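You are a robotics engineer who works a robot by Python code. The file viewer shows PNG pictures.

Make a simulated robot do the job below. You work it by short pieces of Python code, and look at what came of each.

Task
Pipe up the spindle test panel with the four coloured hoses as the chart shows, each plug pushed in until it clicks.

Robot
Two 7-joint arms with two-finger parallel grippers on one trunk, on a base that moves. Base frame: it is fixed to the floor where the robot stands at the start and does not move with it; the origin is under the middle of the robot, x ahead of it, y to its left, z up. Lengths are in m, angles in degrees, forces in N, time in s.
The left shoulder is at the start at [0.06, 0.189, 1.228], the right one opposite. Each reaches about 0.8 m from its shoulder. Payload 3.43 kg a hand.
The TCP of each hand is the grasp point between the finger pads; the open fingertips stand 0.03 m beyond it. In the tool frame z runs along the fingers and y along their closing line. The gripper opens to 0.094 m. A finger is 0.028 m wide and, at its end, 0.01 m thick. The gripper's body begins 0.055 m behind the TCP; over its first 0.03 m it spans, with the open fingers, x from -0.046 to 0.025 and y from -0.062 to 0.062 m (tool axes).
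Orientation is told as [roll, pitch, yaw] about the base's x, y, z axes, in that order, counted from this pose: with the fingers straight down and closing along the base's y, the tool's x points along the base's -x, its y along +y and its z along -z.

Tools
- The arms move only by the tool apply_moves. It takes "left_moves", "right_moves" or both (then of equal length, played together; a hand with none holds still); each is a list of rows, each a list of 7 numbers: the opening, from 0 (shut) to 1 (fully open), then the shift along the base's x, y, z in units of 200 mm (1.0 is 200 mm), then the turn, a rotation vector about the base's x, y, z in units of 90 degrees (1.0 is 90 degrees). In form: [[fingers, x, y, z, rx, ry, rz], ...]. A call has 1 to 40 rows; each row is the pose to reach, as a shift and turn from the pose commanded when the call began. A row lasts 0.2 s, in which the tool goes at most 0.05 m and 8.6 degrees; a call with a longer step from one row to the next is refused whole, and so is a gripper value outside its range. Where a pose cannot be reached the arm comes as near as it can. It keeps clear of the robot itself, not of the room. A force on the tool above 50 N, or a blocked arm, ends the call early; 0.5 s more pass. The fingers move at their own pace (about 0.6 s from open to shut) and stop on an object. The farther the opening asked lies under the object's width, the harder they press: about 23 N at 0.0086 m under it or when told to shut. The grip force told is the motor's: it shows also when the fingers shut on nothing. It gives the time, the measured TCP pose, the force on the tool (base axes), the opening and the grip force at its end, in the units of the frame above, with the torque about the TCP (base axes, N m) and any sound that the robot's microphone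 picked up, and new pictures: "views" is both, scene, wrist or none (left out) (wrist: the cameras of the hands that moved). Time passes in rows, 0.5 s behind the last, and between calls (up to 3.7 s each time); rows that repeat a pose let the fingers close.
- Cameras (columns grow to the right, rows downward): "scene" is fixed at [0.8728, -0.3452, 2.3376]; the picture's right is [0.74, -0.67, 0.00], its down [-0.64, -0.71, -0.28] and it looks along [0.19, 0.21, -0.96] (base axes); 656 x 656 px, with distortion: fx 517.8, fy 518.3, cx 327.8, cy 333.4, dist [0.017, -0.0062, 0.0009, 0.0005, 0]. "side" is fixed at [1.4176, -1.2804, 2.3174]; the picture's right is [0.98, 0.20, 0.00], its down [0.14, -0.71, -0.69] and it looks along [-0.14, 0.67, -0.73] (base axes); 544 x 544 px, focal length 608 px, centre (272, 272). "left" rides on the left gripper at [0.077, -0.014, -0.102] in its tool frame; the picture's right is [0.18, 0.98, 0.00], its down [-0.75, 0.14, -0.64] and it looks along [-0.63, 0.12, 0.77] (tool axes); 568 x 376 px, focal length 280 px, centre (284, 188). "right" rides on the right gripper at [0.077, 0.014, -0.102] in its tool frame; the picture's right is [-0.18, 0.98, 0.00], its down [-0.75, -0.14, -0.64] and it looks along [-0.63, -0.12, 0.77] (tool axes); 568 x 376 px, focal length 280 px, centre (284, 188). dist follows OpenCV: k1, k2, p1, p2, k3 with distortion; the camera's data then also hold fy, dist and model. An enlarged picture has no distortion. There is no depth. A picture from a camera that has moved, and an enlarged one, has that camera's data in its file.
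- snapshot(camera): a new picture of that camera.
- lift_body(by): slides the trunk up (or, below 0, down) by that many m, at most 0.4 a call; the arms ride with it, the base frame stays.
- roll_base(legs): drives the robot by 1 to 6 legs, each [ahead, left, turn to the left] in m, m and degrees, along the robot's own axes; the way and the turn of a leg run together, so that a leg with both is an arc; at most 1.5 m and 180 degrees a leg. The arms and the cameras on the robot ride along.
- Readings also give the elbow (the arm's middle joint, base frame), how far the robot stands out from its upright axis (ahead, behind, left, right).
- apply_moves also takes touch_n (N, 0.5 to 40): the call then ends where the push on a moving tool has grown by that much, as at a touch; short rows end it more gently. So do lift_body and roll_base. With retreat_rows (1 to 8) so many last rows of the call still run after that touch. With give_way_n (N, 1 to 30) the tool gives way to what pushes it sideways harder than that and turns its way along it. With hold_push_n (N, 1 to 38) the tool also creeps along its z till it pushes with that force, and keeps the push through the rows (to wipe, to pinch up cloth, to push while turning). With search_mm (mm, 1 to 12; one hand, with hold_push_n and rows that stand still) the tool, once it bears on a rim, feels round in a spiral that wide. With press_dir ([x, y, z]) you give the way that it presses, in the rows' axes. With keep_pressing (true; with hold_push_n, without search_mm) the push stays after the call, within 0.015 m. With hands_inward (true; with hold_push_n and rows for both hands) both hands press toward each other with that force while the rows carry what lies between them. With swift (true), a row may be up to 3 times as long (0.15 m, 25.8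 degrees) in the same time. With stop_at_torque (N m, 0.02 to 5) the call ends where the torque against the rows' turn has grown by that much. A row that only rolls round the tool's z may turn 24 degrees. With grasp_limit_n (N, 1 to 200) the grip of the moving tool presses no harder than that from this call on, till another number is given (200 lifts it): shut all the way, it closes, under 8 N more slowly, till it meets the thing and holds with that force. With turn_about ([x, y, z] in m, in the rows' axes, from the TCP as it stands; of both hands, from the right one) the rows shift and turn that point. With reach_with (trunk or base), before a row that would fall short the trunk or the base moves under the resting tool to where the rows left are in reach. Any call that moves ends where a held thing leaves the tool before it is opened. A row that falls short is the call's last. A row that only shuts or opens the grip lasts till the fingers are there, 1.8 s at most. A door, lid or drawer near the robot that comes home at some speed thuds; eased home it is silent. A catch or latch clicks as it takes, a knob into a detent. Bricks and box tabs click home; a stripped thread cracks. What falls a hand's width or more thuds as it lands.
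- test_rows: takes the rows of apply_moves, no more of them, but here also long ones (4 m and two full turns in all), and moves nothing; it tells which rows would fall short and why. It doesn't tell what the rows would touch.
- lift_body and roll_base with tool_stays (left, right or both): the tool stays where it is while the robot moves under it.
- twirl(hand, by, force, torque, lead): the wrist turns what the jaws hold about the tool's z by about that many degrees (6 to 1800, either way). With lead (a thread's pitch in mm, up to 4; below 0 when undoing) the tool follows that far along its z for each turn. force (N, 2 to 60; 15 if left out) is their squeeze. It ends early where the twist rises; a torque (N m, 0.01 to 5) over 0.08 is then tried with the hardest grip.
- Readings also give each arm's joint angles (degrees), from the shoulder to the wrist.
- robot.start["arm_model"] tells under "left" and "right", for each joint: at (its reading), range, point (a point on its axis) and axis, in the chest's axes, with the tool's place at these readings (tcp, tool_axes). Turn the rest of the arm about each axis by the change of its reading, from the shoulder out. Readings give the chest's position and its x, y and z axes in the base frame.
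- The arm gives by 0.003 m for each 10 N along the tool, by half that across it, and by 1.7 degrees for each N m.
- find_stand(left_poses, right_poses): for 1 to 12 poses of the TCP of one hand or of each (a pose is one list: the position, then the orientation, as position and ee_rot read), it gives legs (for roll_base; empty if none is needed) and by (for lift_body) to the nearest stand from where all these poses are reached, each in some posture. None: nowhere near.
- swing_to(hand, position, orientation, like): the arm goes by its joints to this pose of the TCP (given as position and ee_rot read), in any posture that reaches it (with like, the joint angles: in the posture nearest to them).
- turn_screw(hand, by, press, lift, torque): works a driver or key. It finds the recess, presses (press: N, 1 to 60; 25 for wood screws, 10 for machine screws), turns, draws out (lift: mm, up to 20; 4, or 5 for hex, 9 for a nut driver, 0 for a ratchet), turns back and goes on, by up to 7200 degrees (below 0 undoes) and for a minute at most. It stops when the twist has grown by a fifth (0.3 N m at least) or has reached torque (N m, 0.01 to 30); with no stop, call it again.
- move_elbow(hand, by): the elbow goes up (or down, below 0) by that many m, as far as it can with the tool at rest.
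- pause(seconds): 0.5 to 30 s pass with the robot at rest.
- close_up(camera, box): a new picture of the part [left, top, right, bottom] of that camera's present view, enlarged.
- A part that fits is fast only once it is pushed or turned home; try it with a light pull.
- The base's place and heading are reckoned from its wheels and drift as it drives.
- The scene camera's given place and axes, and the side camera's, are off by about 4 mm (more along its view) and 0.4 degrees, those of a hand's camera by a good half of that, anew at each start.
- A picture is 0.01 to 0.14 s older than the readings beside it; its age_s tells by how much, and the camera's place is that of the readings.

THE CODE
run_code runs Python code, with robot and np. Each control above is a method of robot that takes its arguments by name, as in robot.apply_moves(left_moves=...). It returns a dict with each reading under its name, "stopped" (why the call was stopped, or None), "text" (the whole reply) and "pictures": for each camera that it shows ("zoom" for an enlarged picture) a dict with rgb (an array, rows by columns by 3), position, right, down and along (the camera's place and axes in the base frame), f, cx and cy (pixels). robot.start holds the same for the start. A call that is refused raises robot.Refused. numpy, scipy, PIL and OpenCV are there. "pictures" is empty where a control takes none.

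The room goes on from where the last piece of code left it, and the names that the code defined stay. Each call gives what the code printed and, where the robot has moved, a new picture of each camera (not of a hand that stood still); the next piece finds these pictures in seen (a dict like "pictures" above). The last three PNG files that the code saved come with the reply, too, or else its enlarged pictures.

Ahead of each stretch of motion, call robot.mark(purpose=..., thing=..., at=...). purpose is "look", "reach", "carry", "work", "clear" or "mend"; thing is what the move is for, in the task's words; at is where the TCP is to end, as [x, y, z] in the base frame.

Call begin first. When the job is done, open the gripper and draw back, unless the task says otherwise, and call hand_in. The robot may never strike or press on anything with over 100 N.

Request:
begin()

```text
The code runs in /workdir/runs/start0.
time_s: 0.0
left_position: [0.4729, 0.2548, 1.0426]
left_ee_rot: [0.0, 0.1, 0.0]
left_ft_force: [-0.4, 1.3, 0.6]
left_ft_torque: [0.03, 0.03, -0.01]
left_opening: 0.094
left_finger_force: 0.1
left_joint angles: [9.1, 30.8, 18.5, 92.9, 0.0, 37.7, -9.1]
left_elbow: [0.2815, 0.2251, 1.4406]
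right_position: [0.3283, -0.1225, 1.0707]
right_ee_rot: [0.1, 0.1, 0.0]
right_ft_force: [0.0, -0.7, -0.5]
right_ft_torque: [0.03, -0.03, 0.01]
right_opening: 0.0942
right_finger_force: 0.0
right_joint angles: [-13.9, 10.9, 15.8, 129.3, 0.0, 24.0, 13.9]
right_elbow: [0.1883, -0.1573, 1.5102]
trunk travel left (down, up): [-0.8, 0.19]
robot x, y, heading: [0.0025, 0.0012, 0.4]
stands out: [0.521, 0.23, 0.317, 0.268]
chest position: [0.0021, -0.0007, 1.2273]
chest axes: [[1.0, 0.0, -0.0015], [0.0, 1.0, -0.0004], [0.0015, 0.0004, 1.0]]
at 0 s; pictures: scene, right, left, side
```

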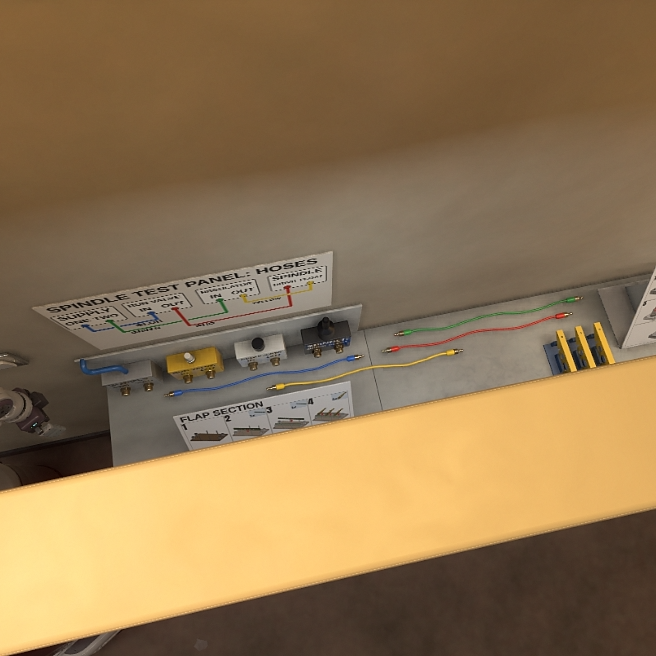

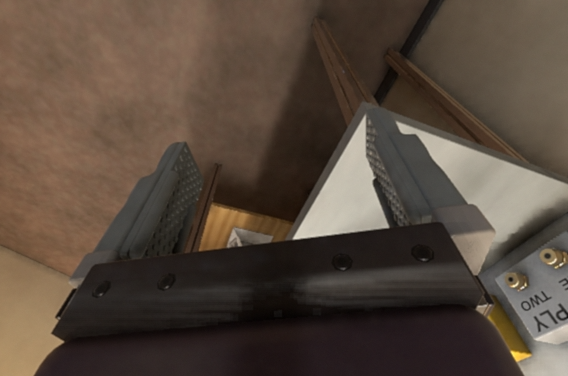

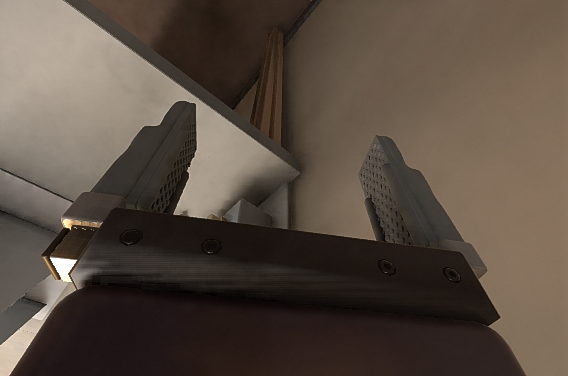

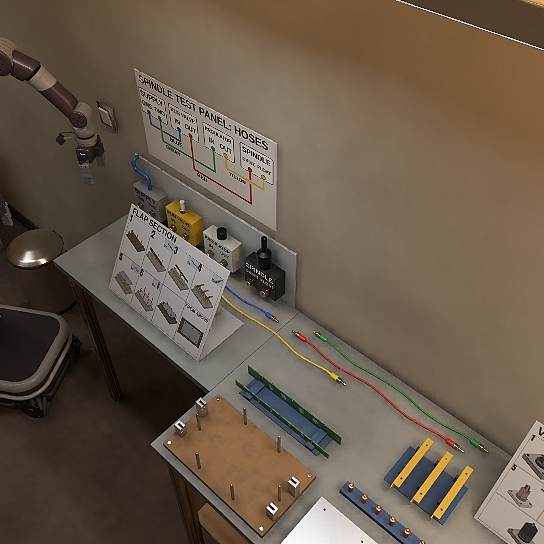

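```python
print(robot.start.keys())
for k,v in robot.start.items():
    if k not in('pictures','text'): print(k,v)
for k,v in robot.start['pictures'].items():
    print(k,{a:b for a,b in v.items() if a!='rgb'})
r=robot.close_up('side',[120,60,300,240])
r=robot.close_up('scene',[20,230,200,410])
r=robot.close_up('scene',[190,230,370,410])
```

```text
dict_keys(['stopped', 'text', 'time_s', 'left_position', 'left_ee_rot', 'left_ft_force', 'left_ft_torque', 'left_opening', 'left_finger_force', 'left_joint angles', 'left_elbow', 'right_position', 'right_ee_rot', 'right_ft_force', 'right_ft_torque', 'right_opening', 'right_finger_force', 'right_joint angles', 'right_elbow', 'trunk travel left (down, up)', 'robot x, y, heading', 'stands out', 'chest position', 'chest axes', 'pictures', 'arm_model'])
stopped None
time_s 0.0
left_position [0.4729, 0.2548, 1.0426]
left_ee_rot [0.0, 0.1, 0.0]
left_ft_force [-0.4, 1.3, 0.6]
left_ft_torque [0.03, 0.03, -0.01]
left_opening 0.094
left_finger_force 0.1
left_joint angles [9.1, 30.8, 18.5, 92.9, 0.0, 37.7, -9.1]
left_elbow [0.2815, 0.2251, 1.4406]
right_position [0.3283, -0.1225, 1.0707]
right_ee_rot [0.1, 0.1, 0.0]
right_ft_force [0.0, -0.7, -0.5]
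right_ft_torque [0.03, -0.03, 0.01]
right_opening 0.0942
right_finger_force 0.0
right_joint angles [-13.9, 10.9, 15.8, 129.3, 0.0, 24.0, 13.9]
right_elbow [0.1883, -0.1573, 1.5102]
trunk travel left (down, up) [-0.8, 0.19]
robot x, y, heading [0.0025, 0.0012, 0.4]
stands out [0.521, 0.23, 0.317, 0.268]
chest position [0.0021, -0.0007, 1.2273]
chest axes [[1.0, 0.0, -0.0015], [0.0, 1.0, -0.0004], [0.0015, 0.0004, 1.0]]
arm_model {'left': {'at': [9.11, 30.75, 18.54, 92.94, 0.0, 37.74, -9.11], 'range': [[-129.0, 129.0], [-18.0, 155.0], [-26.0, 95.0], [2.0, 147.0], [-164.0, 164.0], [-115.0, 55.0], [-172.0, 172.0]], 'point': [[0.0583, 0.1884, -0.0994], [0.0581, 0.1884, 0.0006], [0.1381, 0.2012, 0.1371], [0.2791, 0.2238, 0.2146], [0.3586, 0.2365, 0.1676], [0.4701, 0.2544, 0.0224], [0.4702, 0.2544, -0.0476]], 'axis': [[-0.0015, -0.0004, 1.0], [-0.1583, 0.9874, 0.0001], [-0.1583, 0.9874, 0.0001], [-0.1583, 0.9874, 0.0001], [-0.6061, -0.0973, 0.7894], [-0.1583, 0.9874, 0.0001], [-0.0021, -0.0004, 1.0]], 'slides': [False, False, False, False, False, False, False], 'tcp': [0.4705, 0.2545, -0.1826], 'tool_axes': [[-1.0, 0.0001, -0.0021], [0.0001, 1.0, 0.0004], [0.0021, 0.0004, -1.0]]}, 'right': {'at': [-13.9, 10.95, 15.75, 129.31, -0.03, 23.98, 13.92], 'range': [[-129.0, 129.0], [-18.0, 155.0], [-26.0, 95.0], [2.0, 147.0], [-164.0, 164.0], [-115.0, 55.0], [-172.0, 172.0]], 'point': [[0.0583, -0.1893, -0.0996], [0.0581, -0.1893, 0.0004], [0.0871, -0.1821, 0.1563], [0.1863, -0.1576, 0.2828], [0.2513, -0.1415, 0.2179], [0.3241, -0.1235, 0.05], [0.3243, -0.1234, -0.02]], 'axis': [[0.0015, 0.0004, -1.0], [-0.2403, 0.9707, 0.0], [-0.2403, 0.9707, 0.0], [-0.2403, 0.9707, 0.0], [0.3961, 0.098, -0.913], [-0.2407, 0.9706, -0.0002], [0.0019, 0.0003, -1.0]], 'slides': [False, False, False, False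, False, False, False], 'tcp': [0.3245, -0.1234, -0.155], 'tool_axes': [[-1.0, -0.0001, -0.0019], [-0.0001, 1.0, 0.0003], [0.0019, 0.0003, -1.0]]}}
scene {'position': array([ 0.8728, -0.3452,  2.3376]), 'right': array([ 0.7423, -0.6701,  0.    ]), 'down': array([-0.644 , -0.7133, -0.2765]), 'along': array([ 0.1853,  0.2053, -0.961 ]), 'f': 517.8, 'cx': 327.8, 'cy': 333.4, 'fy': 518.3, 'dist': array([ 0.017 , -0.0062,  0.0009,  0.0005,  0.    ]), 'model': 'radial', 'age_s': 0.09}
right {'position': array([ 0.2518, -0.108 ,  1.1729]), 'right': array([ 1.855e-01,  9.826e-01, -6.000e-04]), 'down': array([ 0.7539, -0.1419,  0.6415]), 'along': array([ 0.6302, -0.1195, -0.7672]), 'f': 280.2, 'cx': 284.0, 'cy': 188.0, 'age_s': 0.019}
left {'position': array([0.3971, 0.241 , 1.1439]), 'right': array([-1.839e-01,  9.829e-01,  5.000e-04]), 'down': array([0.7545, 0.1409, 0.641 ]), 'along': array([ 0.63  ,  0.1182, -0.7675]), 'f': 280.2, 'cx': 284.0, 'cy': 188.0, 'age_s': 0.045}
side {'position': array([ 1.4176, -1.2804,  2.3174]), 'right': array([0.9801, 0.1984, 0.    ]), 'down': array([ 0.1444, -0.7134, -0.6857]), 'along': array([-0.136 ,  0.6721, -0.7279]), 'f': 608.4, 'cx': 272.0, 'cy': 272.0, 'age_s': 0.112}
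Traceback (most recent call last):
  File "code1", line 7, in <module>
    r=robot.close_up('side',[120,60,300,240])
TypeError: Robot.__getattr__.<locals>.call() takes 0 positional arguments but 2 were given
at 0 s; pictures: none, as the robot has not moved
```

```python
r=robot.close_up(camera='side',box=[120,60,300,240])
r=robot.close_up(camera='scene',box=[20,230,200,410])
r=robot.close_up(camera='scene',box=[190,230,370,410])
print(r['text'])
print({a:b for a,b in r['pictures']['zoom'].items() if a!='rgb'}, r['pictures']['zoom']['rgb'].shape)
```

```text
3.65 times; it has an f, cx and cy of its own
{'position': array([ 0.8728, -0.3452,  2.3376]), 'right': array([ 0.7423, -0.6701,  0.    ]), 'down': array([-0.644 , -0.7133, -0.2765]), 'along': array([ 0.1853,  0.2053, -0.961 ]), 'f': 1888.2, 'cx': 502.0, 'cy': 376.9, 'age_s': 0.09} (656, 656, 3)
at 0 s; pictures: 002_zoom.png, 003_zoom.png, 004_zoom.png
```

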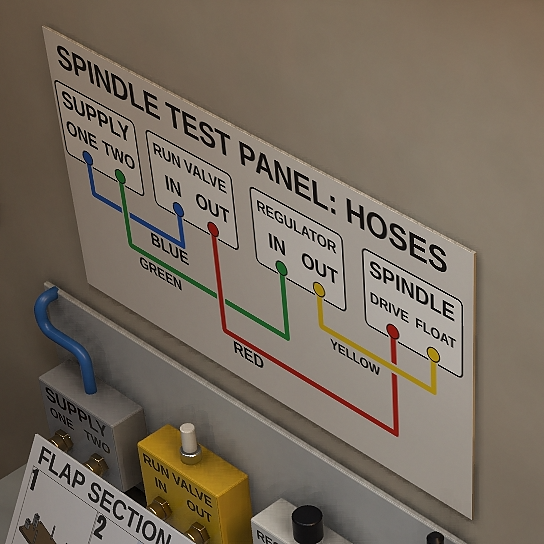

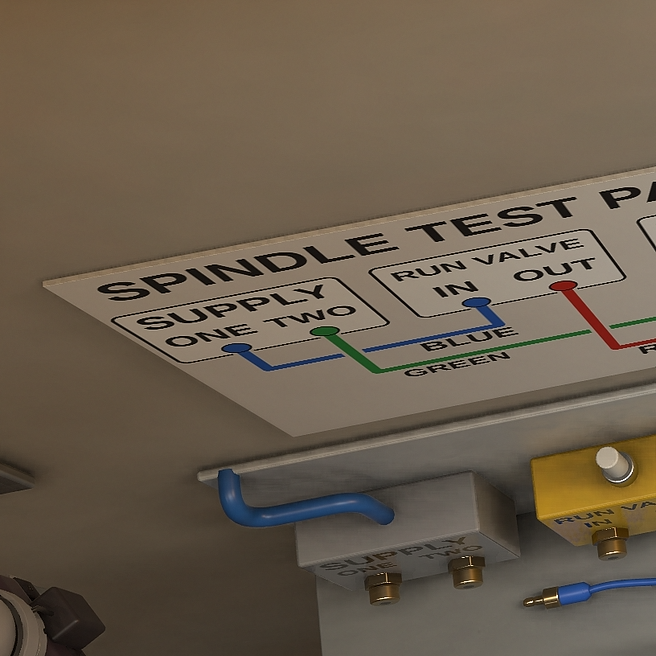

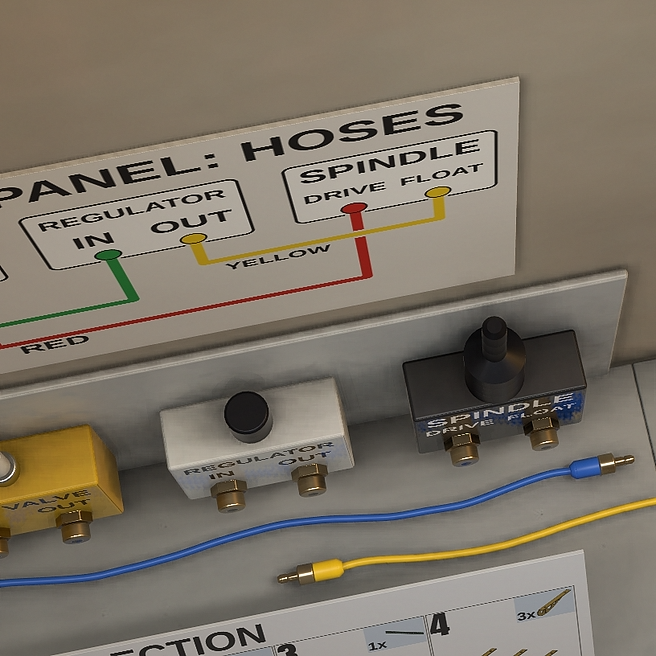

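```python
import cv2
from PIL import Image
Z={}
def zoom(name,cam,box,save=True):
    r=robot.close_up(camera=cam,box=box)
    p=r['pictures']['zoom']; Z[name]=p
    if save: Image.fromarray(p['rgb']).save(name+'.png')
    return p
def ray(p,u,v):
    if 'dist' in p and p.get('dist') is not None:
        K=np.array([[p['f'],0,p['cx']],[0,p.get('fy',p['f']),p['cy']],[0,0,1]])
        x,y=cv2.undistortPoints(np.array([[[u,v]]],float),K,np.array(p['dist']))[0,0]
    else:
        x=(u-p['cx'])/p['f']; y=(v-p['cy'])/p['f']
    d=np.array(p['along'])+x*np.array(p['right'])+y*np.array(p['down'])
    return np.array(p['position']),d/np.linalg.norm(d)
def tri(*obs):
    A=np.zeros((3,3));b=np.zeros(3);rs=[]
    for p,u,v in obs:
        o,d=ray(p,u,v);M=np.eye(3)-np.outer(d,d);A+=M;b+=M@o;rs.append((o,M))
    X=np.linalg.solve(A,b)
    return X,[round(float(np.linalg.norm(M@(X-o))),4) for o,M in rs]
def onz(p,u,v,z):
    o,d=ray(p,u,v);return o+d*(z-o[2])/d[2]
def proj(p,X):
    X=np.array(X,float)-p['position']
    x=X@p['right']/(X@p['along']);y=X@p['down']/(X@p['along'])
    if 'dist' in p and p.get('dist') is not None:
        k1,k2,p1,p2,k3=p['dist'];r2=x*x+y*y;s=1+k1*r2+k2*r2*r2
        x,y=x*s+2*p1*x*y+p2*(r2+2*x*x),y*s+p1*(r2+2*y*y)+2*p2*x*y
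    return np.array([p['cx']+p['f']*x,p['cy']+p.get('fy',p['f'])*y])
np.set_printoptions(precision=4,suppress=True)
zoom('s1','side',[120,160,220,260]);zoom('s2','side',[200,225,300,325]);zoom('s3','side',[260,300,360,400])
```

```text
at 0 s; pictures: s1.png, s2.png, s3.png
```

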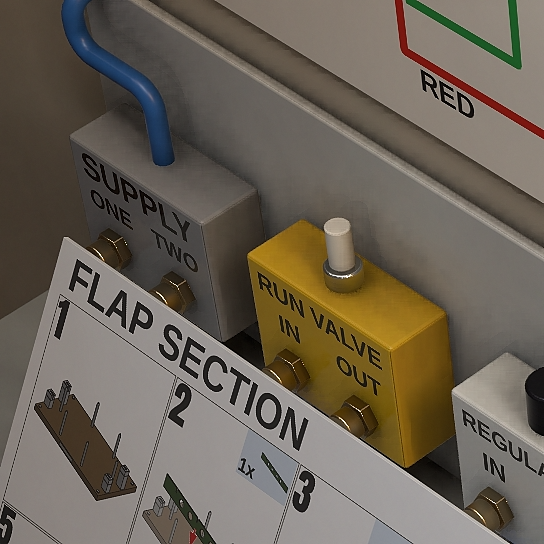

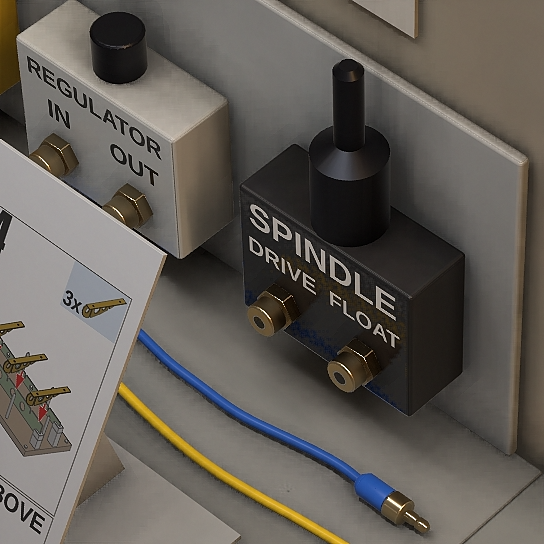

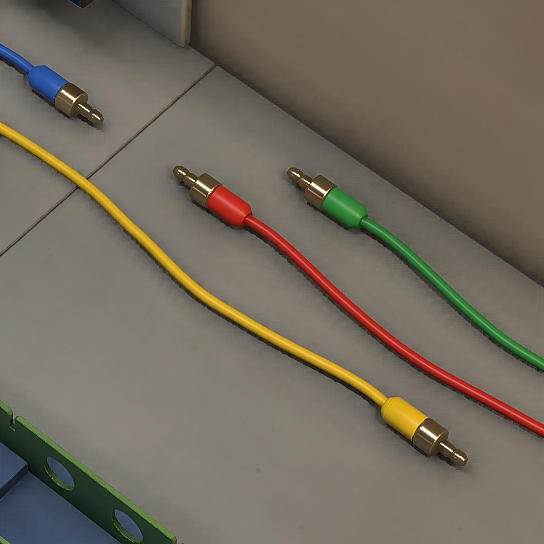

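```python
zoom('c1','scene',[90,320,200,430]);zoom('c2','scene',[180,310,290,420]);zoom('c3','scene',[270,290,380,400])
```

```text
at 0 s; pictures: c1.png, c2.png, c3.png
```

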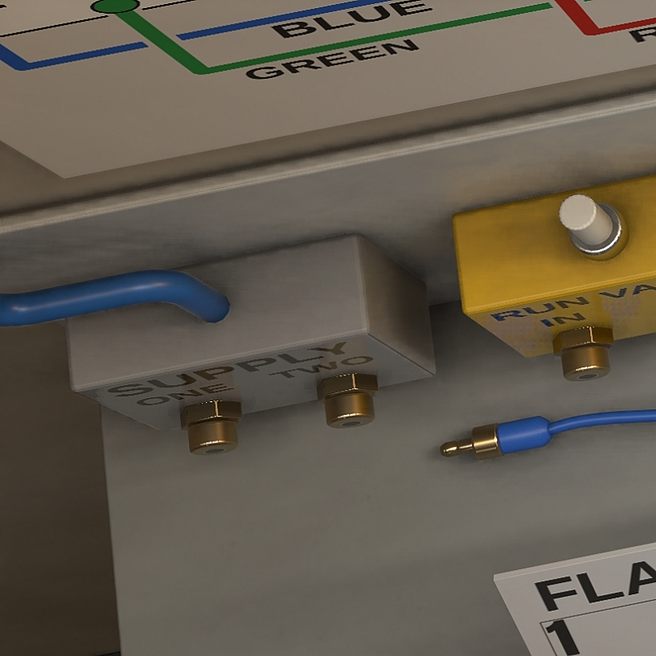

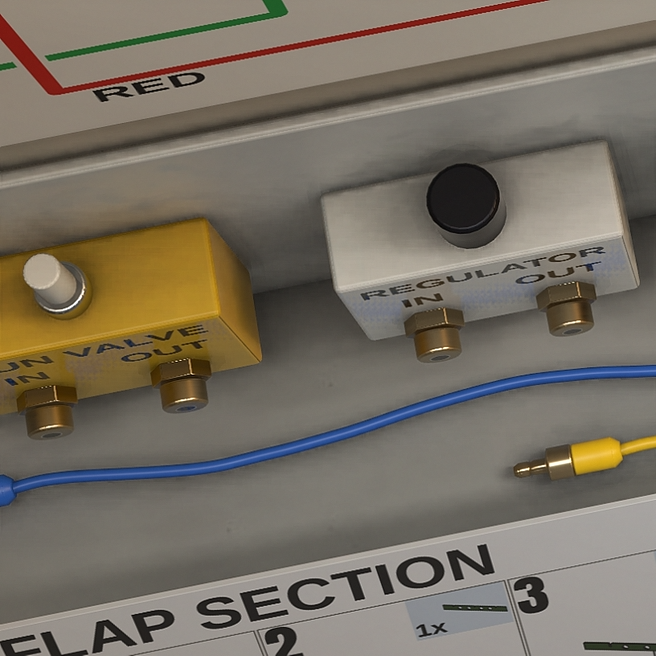

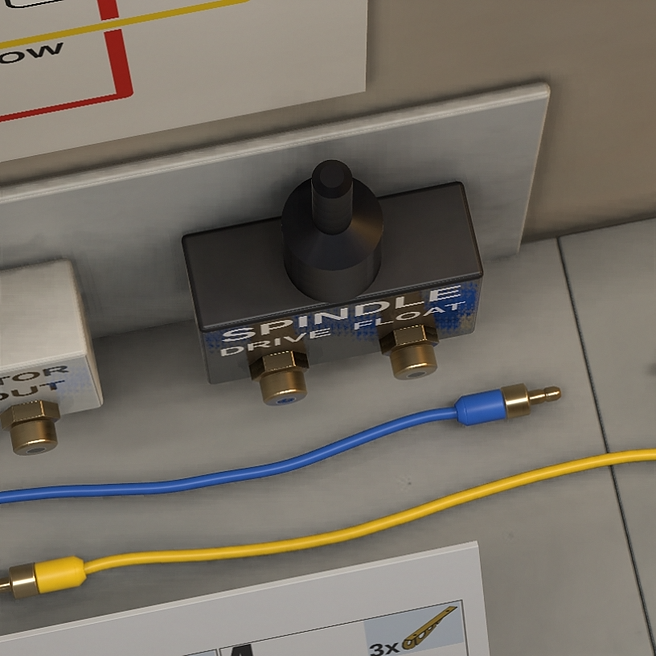

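```python
zoom('c4','scene',[370,285,480,395]);zoom('c5','scene',[510,260,620,370]);zoom('s4','side',[410,400,510,500])
```

```text
at 0 s; pictures: c4.png, c5.png, s4.png
```

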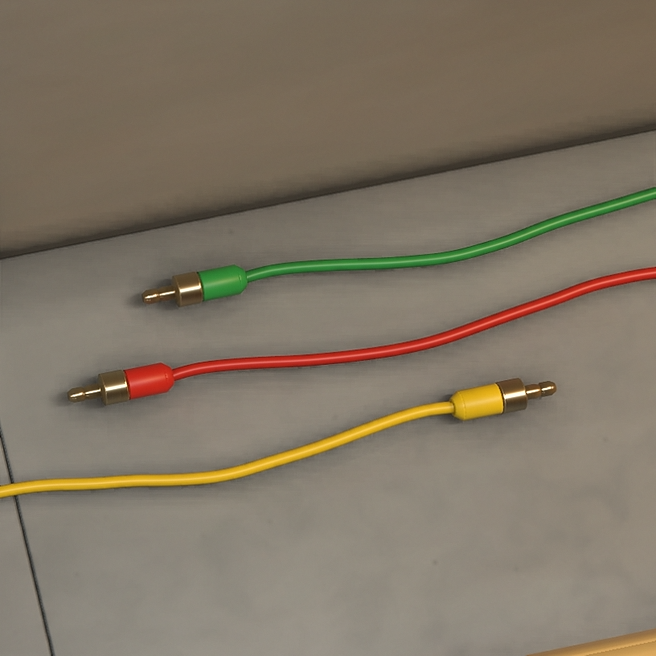

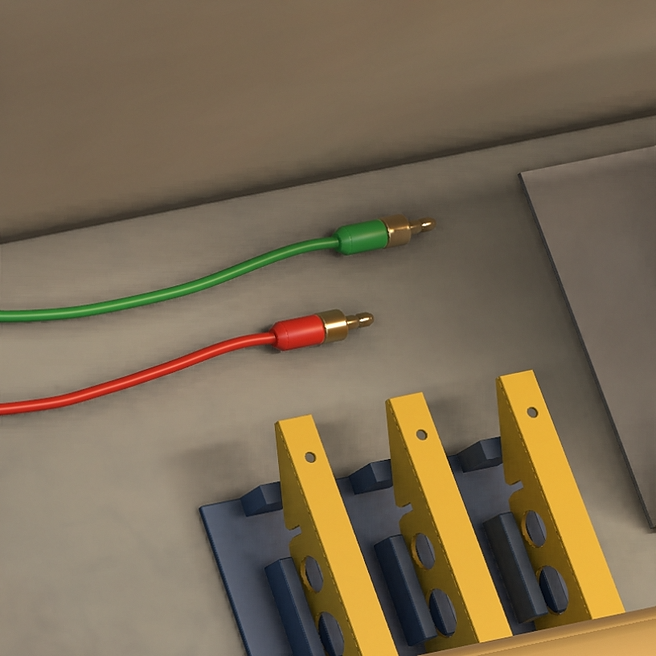

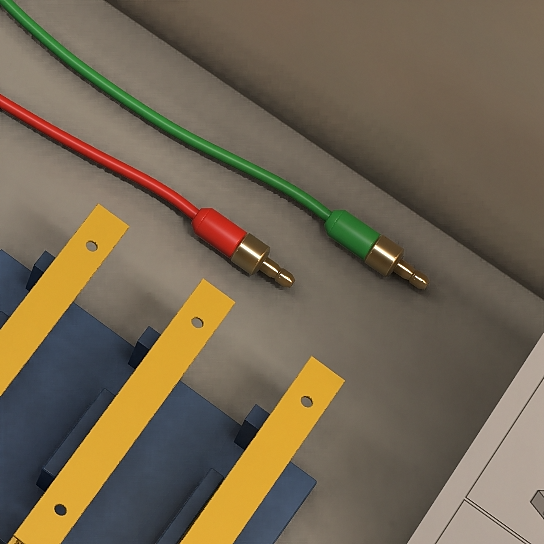

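```python
zoom('s5','side',[40,170,300,430]);zoom('c6','scene',[90,280,400,590]);zoom('s6','side',[140,330,354,544])
```

```text
at 0 s; pictures: s5.png, c6.png, s6.png
```

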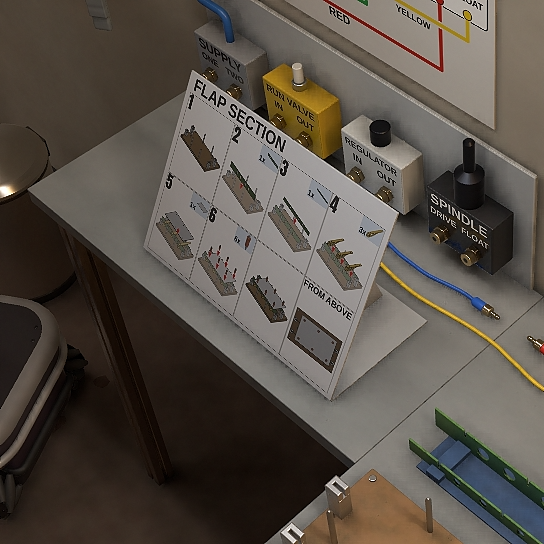

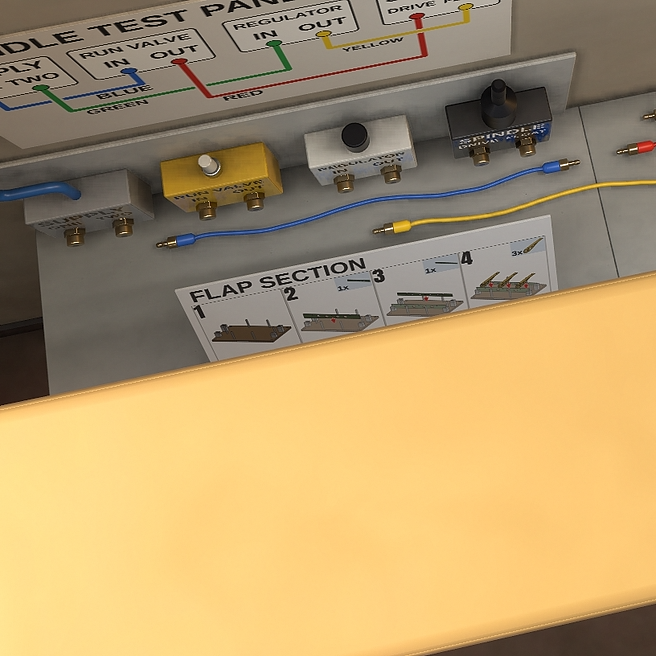

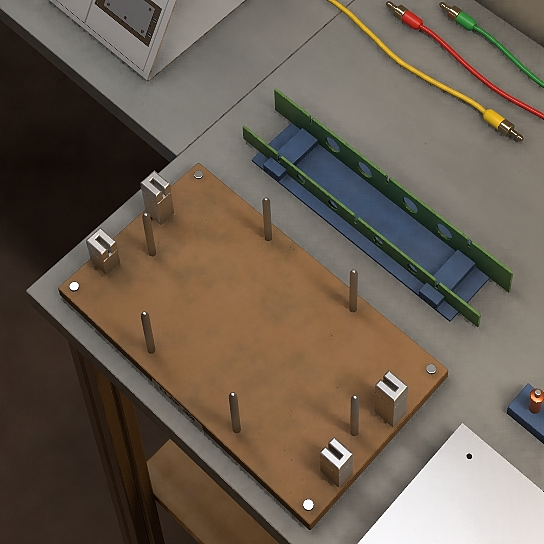

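```python
P={}
def T(n,*o):
    X,e=tri(*[(Z[a],u,v) for a,u,v in o]);P[n]=X;print(n,X,e)
T('blueR_tip',('c3',561,393),('s3',102,121))
T('blueR_back',('c3',457,412),('s3',31,70))
T('redL_tip',('c4',68,396),('s3',176,169))
T('redL_back',('c4',174,374),('s3',249,221))
T('grL_tip',('c4',142,298),('s3',289,171))
T('grL_back',('c4',247,276),('s3',365,222))
T('yeR_tip',('c4',556,387),('s3',467,461))
T('yeR_back',('c4',451,407),('s3',385,403))
T('redR_tip',('c5',374,318),('s4',293,284))
T('redR_back',('c5',274,338),('s4',197,214))
T('grR_tip',('c5',436,223),('s4',426,285))
T('grR_back',('c5',336,242),('s4',329,217))
T('drive',('c3',286,399),('s2',259,323))
T('float',('c3',418,373),('s2',339,377))
T('panel_tr',('c3',548,85),('s2',527,160))
T('sp_top_fr',('c3',482,274),('s2',409,297))
T('sp_top_fl',('c3',201,329),('s2',241,189))
T('sp_top_br',('c3',463,183),('s2',464,253))
T('sp_tip',('c3',332,178),('s2',348,68))
T('reg_top_fr',('c2',624,231),('s2',171,138))
T('reg_top_fl',('c2',337,290),('s2',17,36))
T('reg_knob',('c2',463,197),('s2',118,30))
T('val_top_fr',('c2',219,315),('s1',390,350))
T('val_top_fl',('c1',464,311),('s1',248,256))
T('val_btn',('c2',41,272),('s1',337,226))
T('sup_top_fr',('c1',366,331),('s1',203,224))
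T('sup_top_fl',('c1',72,390),('s1',70,137))
T('sign_tl',('c1',495,574),('s1',63,237))
T('sign_tr',('c3',477,542),('s2',166,253))
T('seam_wall',('c3',558,238),('s3',216,66))
```

```text
blueR_tip [ 1.1993 -0.1471  0.8639] [0.0105, 0.0105]
blueR_back [ 1.1538 -0.1207  0.8666] [0.0098, 0.0098]
redL_tip [ 1.2461 -0.1711  0.8628] [0.01, 0.01]
redL_back [ 1.292  -0.1985  0.8633] [0.0094, 0.0094]
grL_tip [ 1.3079 -0.1596  0.8622] [0.0096, 0.0096]
grL_back [ 1.3541 -0.1867  0.8633] [0.0093, 0.0093]
yeR_tip [ 1.4261 -0.3293  0.8661] [0.0095, 0.0095]
yeR_back [ 1.3805 -0.3019  0.8654] [0.0092, 0.0092]
redR_tip [ 1.7471 -0.4701  0.8669] [0.0076, 0.0076]
redR_back [ 1.7021 -0.4432  0.8676] [0.0081, 0.0081]
grR_tip [ 1.8086 -0.4582  0.8671] [0.0073, 0.0073]
grR_back [ 1.7646 -0.4309  0.8656] [0.0077, 0.0077]
drive [ 1.087  -0.0716  0.9294] [0.01, 0.01]
float [ 1.1407 -0.1044  0.9322] [0.0097, 0.0097]
panel_tr [ 1.2373 -0.0753  1.0927] [0.0091, 0.0091]
sp_top_fr [ 1.1797 -0.1019  1.0033] [0.0095, 0.0095]
sp_top_fl [ 1.0703 -0.0347  0.9971] [0.01, 0.01]
sp_top_br [ 1.2027 -0.0645  1.0034] [0.0098, 0.0098]
sp_tip [ 1.1363 -0.0498  1.1162] [0.0095, 0.0095]
reg_top_fr [ 1.0248 -0.01    1.0046] [0.0095, 0.0095]
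reg_top_fl [0.9142 0.0563 1.0018] [0.011, 0.011]
reg_knob [0.9806 0.0431 1.0305] [0.0106, 0.0106]
val_top_fr [0.8684 0.0828 1.0011] [0.0112, 0.0112]
val_top_fl [0.7578 0.1501 0.9987] [0.0116, 0.0116]
val_btn [0.8242 0.1352 1.0453] [0.0115, 0.0115]
sup_top_fr [0.7212 0.1716 1.0001] [0.0123, 0.0123]
sup_top_fl [0.6104 0.2367 0.9997] [0.0127, 0.0127]
sign_tl [0.7137 0.0123 1.122 ] [0.0102, 0.0102]
sign_tr [ 1.0762 -0.2034  1.1221] [0.0097, 0.0097]
seam_wall [ 1.2546 -0.0867  0.8536] [0.0099, 0.0099]
at 0 s; pictures: none, as the robot has not moved
```

```python
th=np.radians(-30.74);U=np.array([np.cos(th),np.sin(th),0]);N=np.array([-np.sin(th),np.cos(th),0]);ZZ=np.array([0,0,1.])
RW=np.stack([U,N,ZZ],1)
W=lambda X:RW.T@np.array(X,float)
B=lambda w:RW@np.array(w,float)
for k,v in P.items():print(k,W(v))
zoom('s7','side',[30,90,130,190]);zoom('c7','scene',[0,350,110,460]);zoom('r1','right',[440,210,568,376])
```

```text
blueR_tip [1.106  0.4866 0.8639]
blueR_back [1.0534 0.4861 0.8666]
redL_tip [1.1585 0.4898 0.8628]
redL_back [1.2119 0.4898 0.8633]
grL_tip [1.2057 0.5313 0.8622]
grL_back [1.2593 0.5316 0.8633]
yeR_tip [1.3941 0.4459 0.8661]
yeR_back [1.3409 0.4462 0.8654]
redR_tip [1.7419 0.489  0.8669]
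redR_back [1.6895 0.489  0.8676]
grR_tip [1.7887 0.5306 0.8671]
grR_back [1.737  0.5316 0.8656]
drive [0.9709 0.4941 0.9294]
float [1.0338 0.4933 0.9322]
panel_tr [1.102  0.5677 1.0927]
sp_top_fr [1.066  0.5154 1.0033]
sp_top_fl [0.9377 0.5172 0.9971]
sp_top_br [1.0667 0.5593 1.0034]
sp_tip [1.0021 0.538  1.1162]
reg_top_fr [0.8859 0.5152 1.0046]
reg_top_fl [0.7569 0.5157 1.0018]
reg_knob [0.8208 0.5383 1.0305]
val_top_fr [0.704  0.515  1.0011]
val_top_fl [0.5746 0.5163 0.9987]
val_btn [0.6393 0.5374 1.0453]
sup_top_fr [0.5322 0.5161 1.0001]
sup_top_fl [0.4037 0.5155 0.9997]
sign_tl [0.6071 0.3753 1.122 ]
sign_tr [1.029  0.3753 1.1221]
seam_wall [1.1227 0.5667 0.8536]
at 0 s; pictures: s7.png, c7.png, r1.png
```

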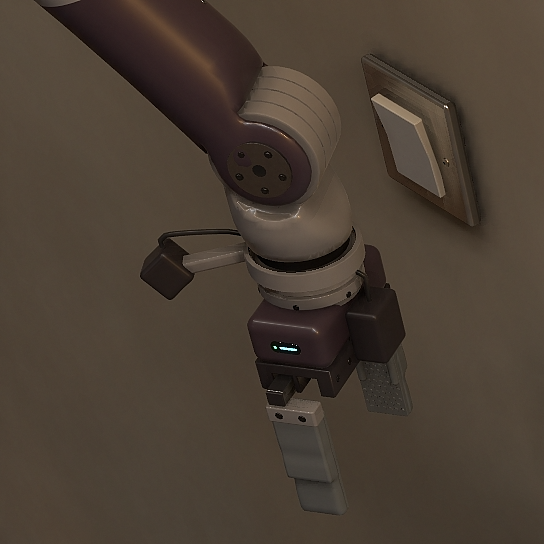

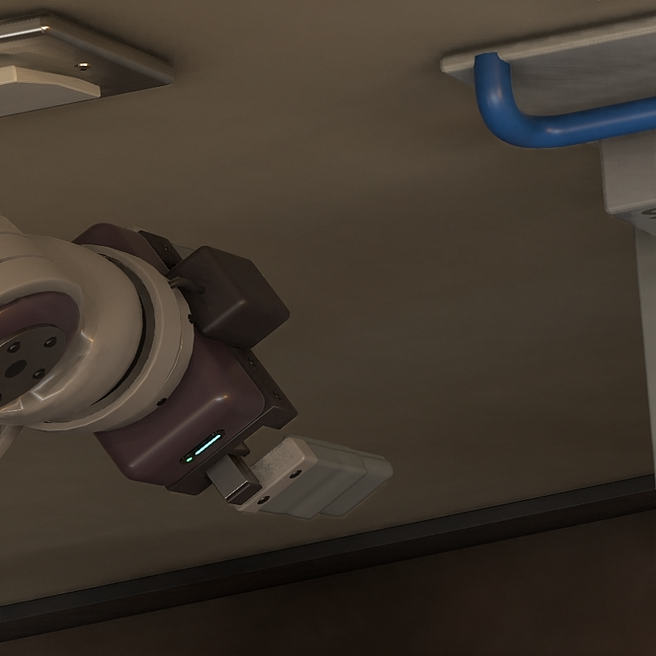

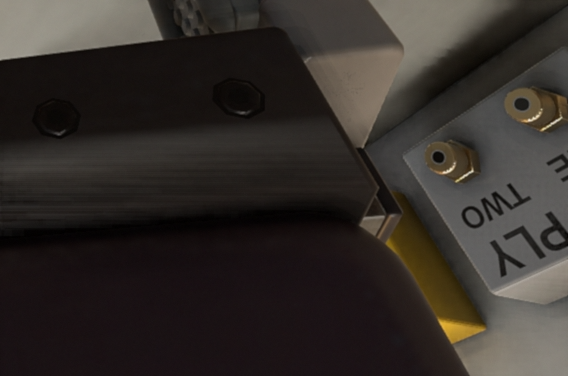

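```python
zb=0.855
for n,(u,v) in dict(bench_fl=(29,190),bench_inner=(355,463),sign_bl=(144,248),sign_br=(331,400),plate_br=(427,322),strut=(381,295)).items():
    print(n,W(onz(Z['s5'],u,v,zb)))
for n,(u,v) in dict(deep_fl=(27,291),inner=(176,155)).items():
    print(n,W(onz(Z['s6'],u,v,zb)))
print('leg foot',W(onz(Z['s5'],162,483,0)))
print('ONE',W(tri((Z['r1'],521,105),(Z['c1'],215,451))[0]),tri((Z['r1'],521,105),(Z['c1'],215,451))[1])
print('TWO',W(tri((Z['r1'],438,158),(Z['c1'],351,424))[0]),tri((Z['r1'],438,158),(Z['c1'],351,424))[1])
zoom('s8','side',[0,200,230,430]);zoom('s9','side',[170,260,260,350]);zoom('s10','side',[0,0,200,200])
```

```text
bench_fl [0.3701 0.1911 0.855 ]
bench_inner [1.1259 0.1899 0.855 ]
sign_bl [0.6077 0.238  0.855 ]
sign_br [1.0279 0.2378 0.855 ]
plate_br [1.031  0.4262 0.855 ]
strut [0.9448 0.417  0.855 ]
deep_fl [ 1.128 -0.025  0.855]
inner [1.1241 0.1898 0.855 ]
leg foot [0.4259 0.2169 0.    ]
ONE [0.4403 0.4761 0.9446] [0.0037, 0.0037]
TWO [0.5008 0.4767 0.9441] [0.0029, 0.0029]
at 0 s; pictures: s8.png, s9.png, s10.png
```

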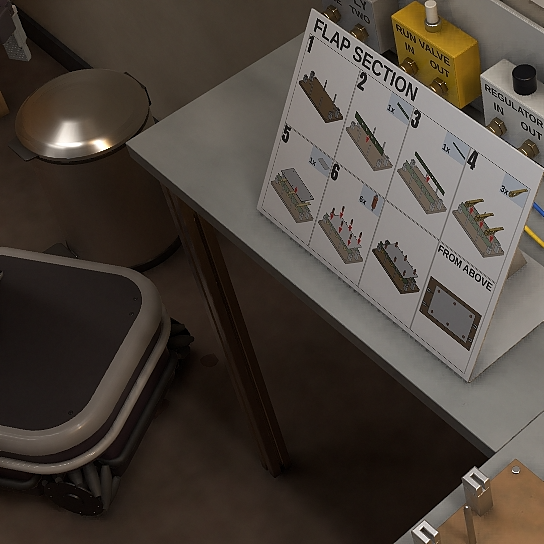

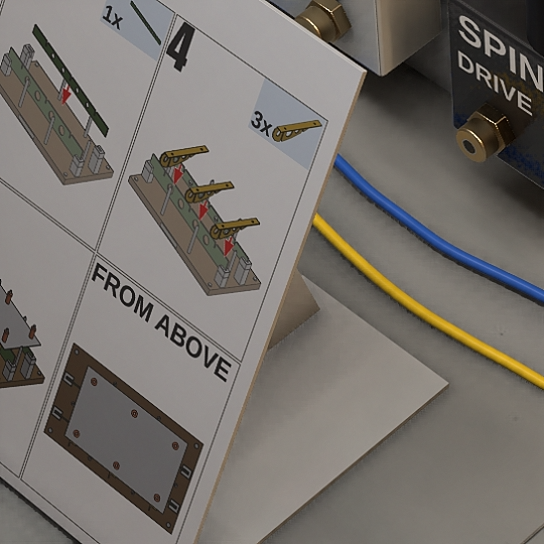

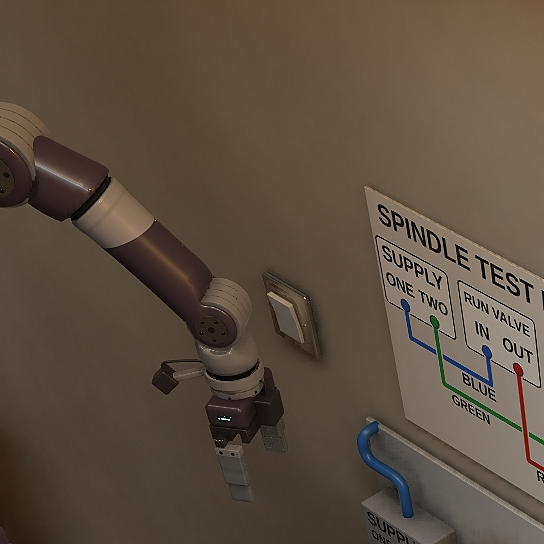

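```python
from scipy.spatial.transform import Rotation as Rot
R0=np.diag([-1.,1,-1])
def Rof(rpy): return Rot.from_euler('xyz',rpy,degrees=True).as_matrix()@R0
def rpy_of(R): return Rot.from_matrix(R@R0.T).as_euler('xyz',degrees=True)
S=robot.start
pl=np.array(S['left_position']);Rl=Rof(S['left_ee_rot'])
def draw(p,pts,name,scale=2,lines=()):
    im=cv2.resize(p['rgb'],None,fx=scale,fy=scale,interpolation=cv2.INTER_CUBIC)
    im=np.clip((im/255.)**0.7*255,0,255).astype(np.uint8)
    for X in pts:
        q=(proj(p,X)+0.5)*scale-0.5
        cv2.circle(im,(int(round(q[0])),int(round(q[1]))),2,(0,255,0),-1)
    for a,b in lines:
        q=(proj(p,a)+0.5)*scale;r=(proj(p,b)+0.5)*scale
        cv2.line(im,tuple(int(x) for x in q),tuple(int(x) for x in r),(0,255,255),1)
    Image.fromarray(im).save(name+'.png')
tp=[[sx*0.014,sy*y,0.03] for sx in(-1,1) for sy in (-1,1) for y in (0.047,0.057)]+[[0.077,-0.014,-0.102],[0,0,-0.205]]
pts=[pl+Rl@np.array(t) for t in tp]
draw(Z['s7'],pts,'o1');draw(Z['c7'],pts,'o2');draw(S['pictures']['left'],pts[:8],'o3')
```

```text
at 0 s; pictures: o1.png, o2.png, o3.png
```

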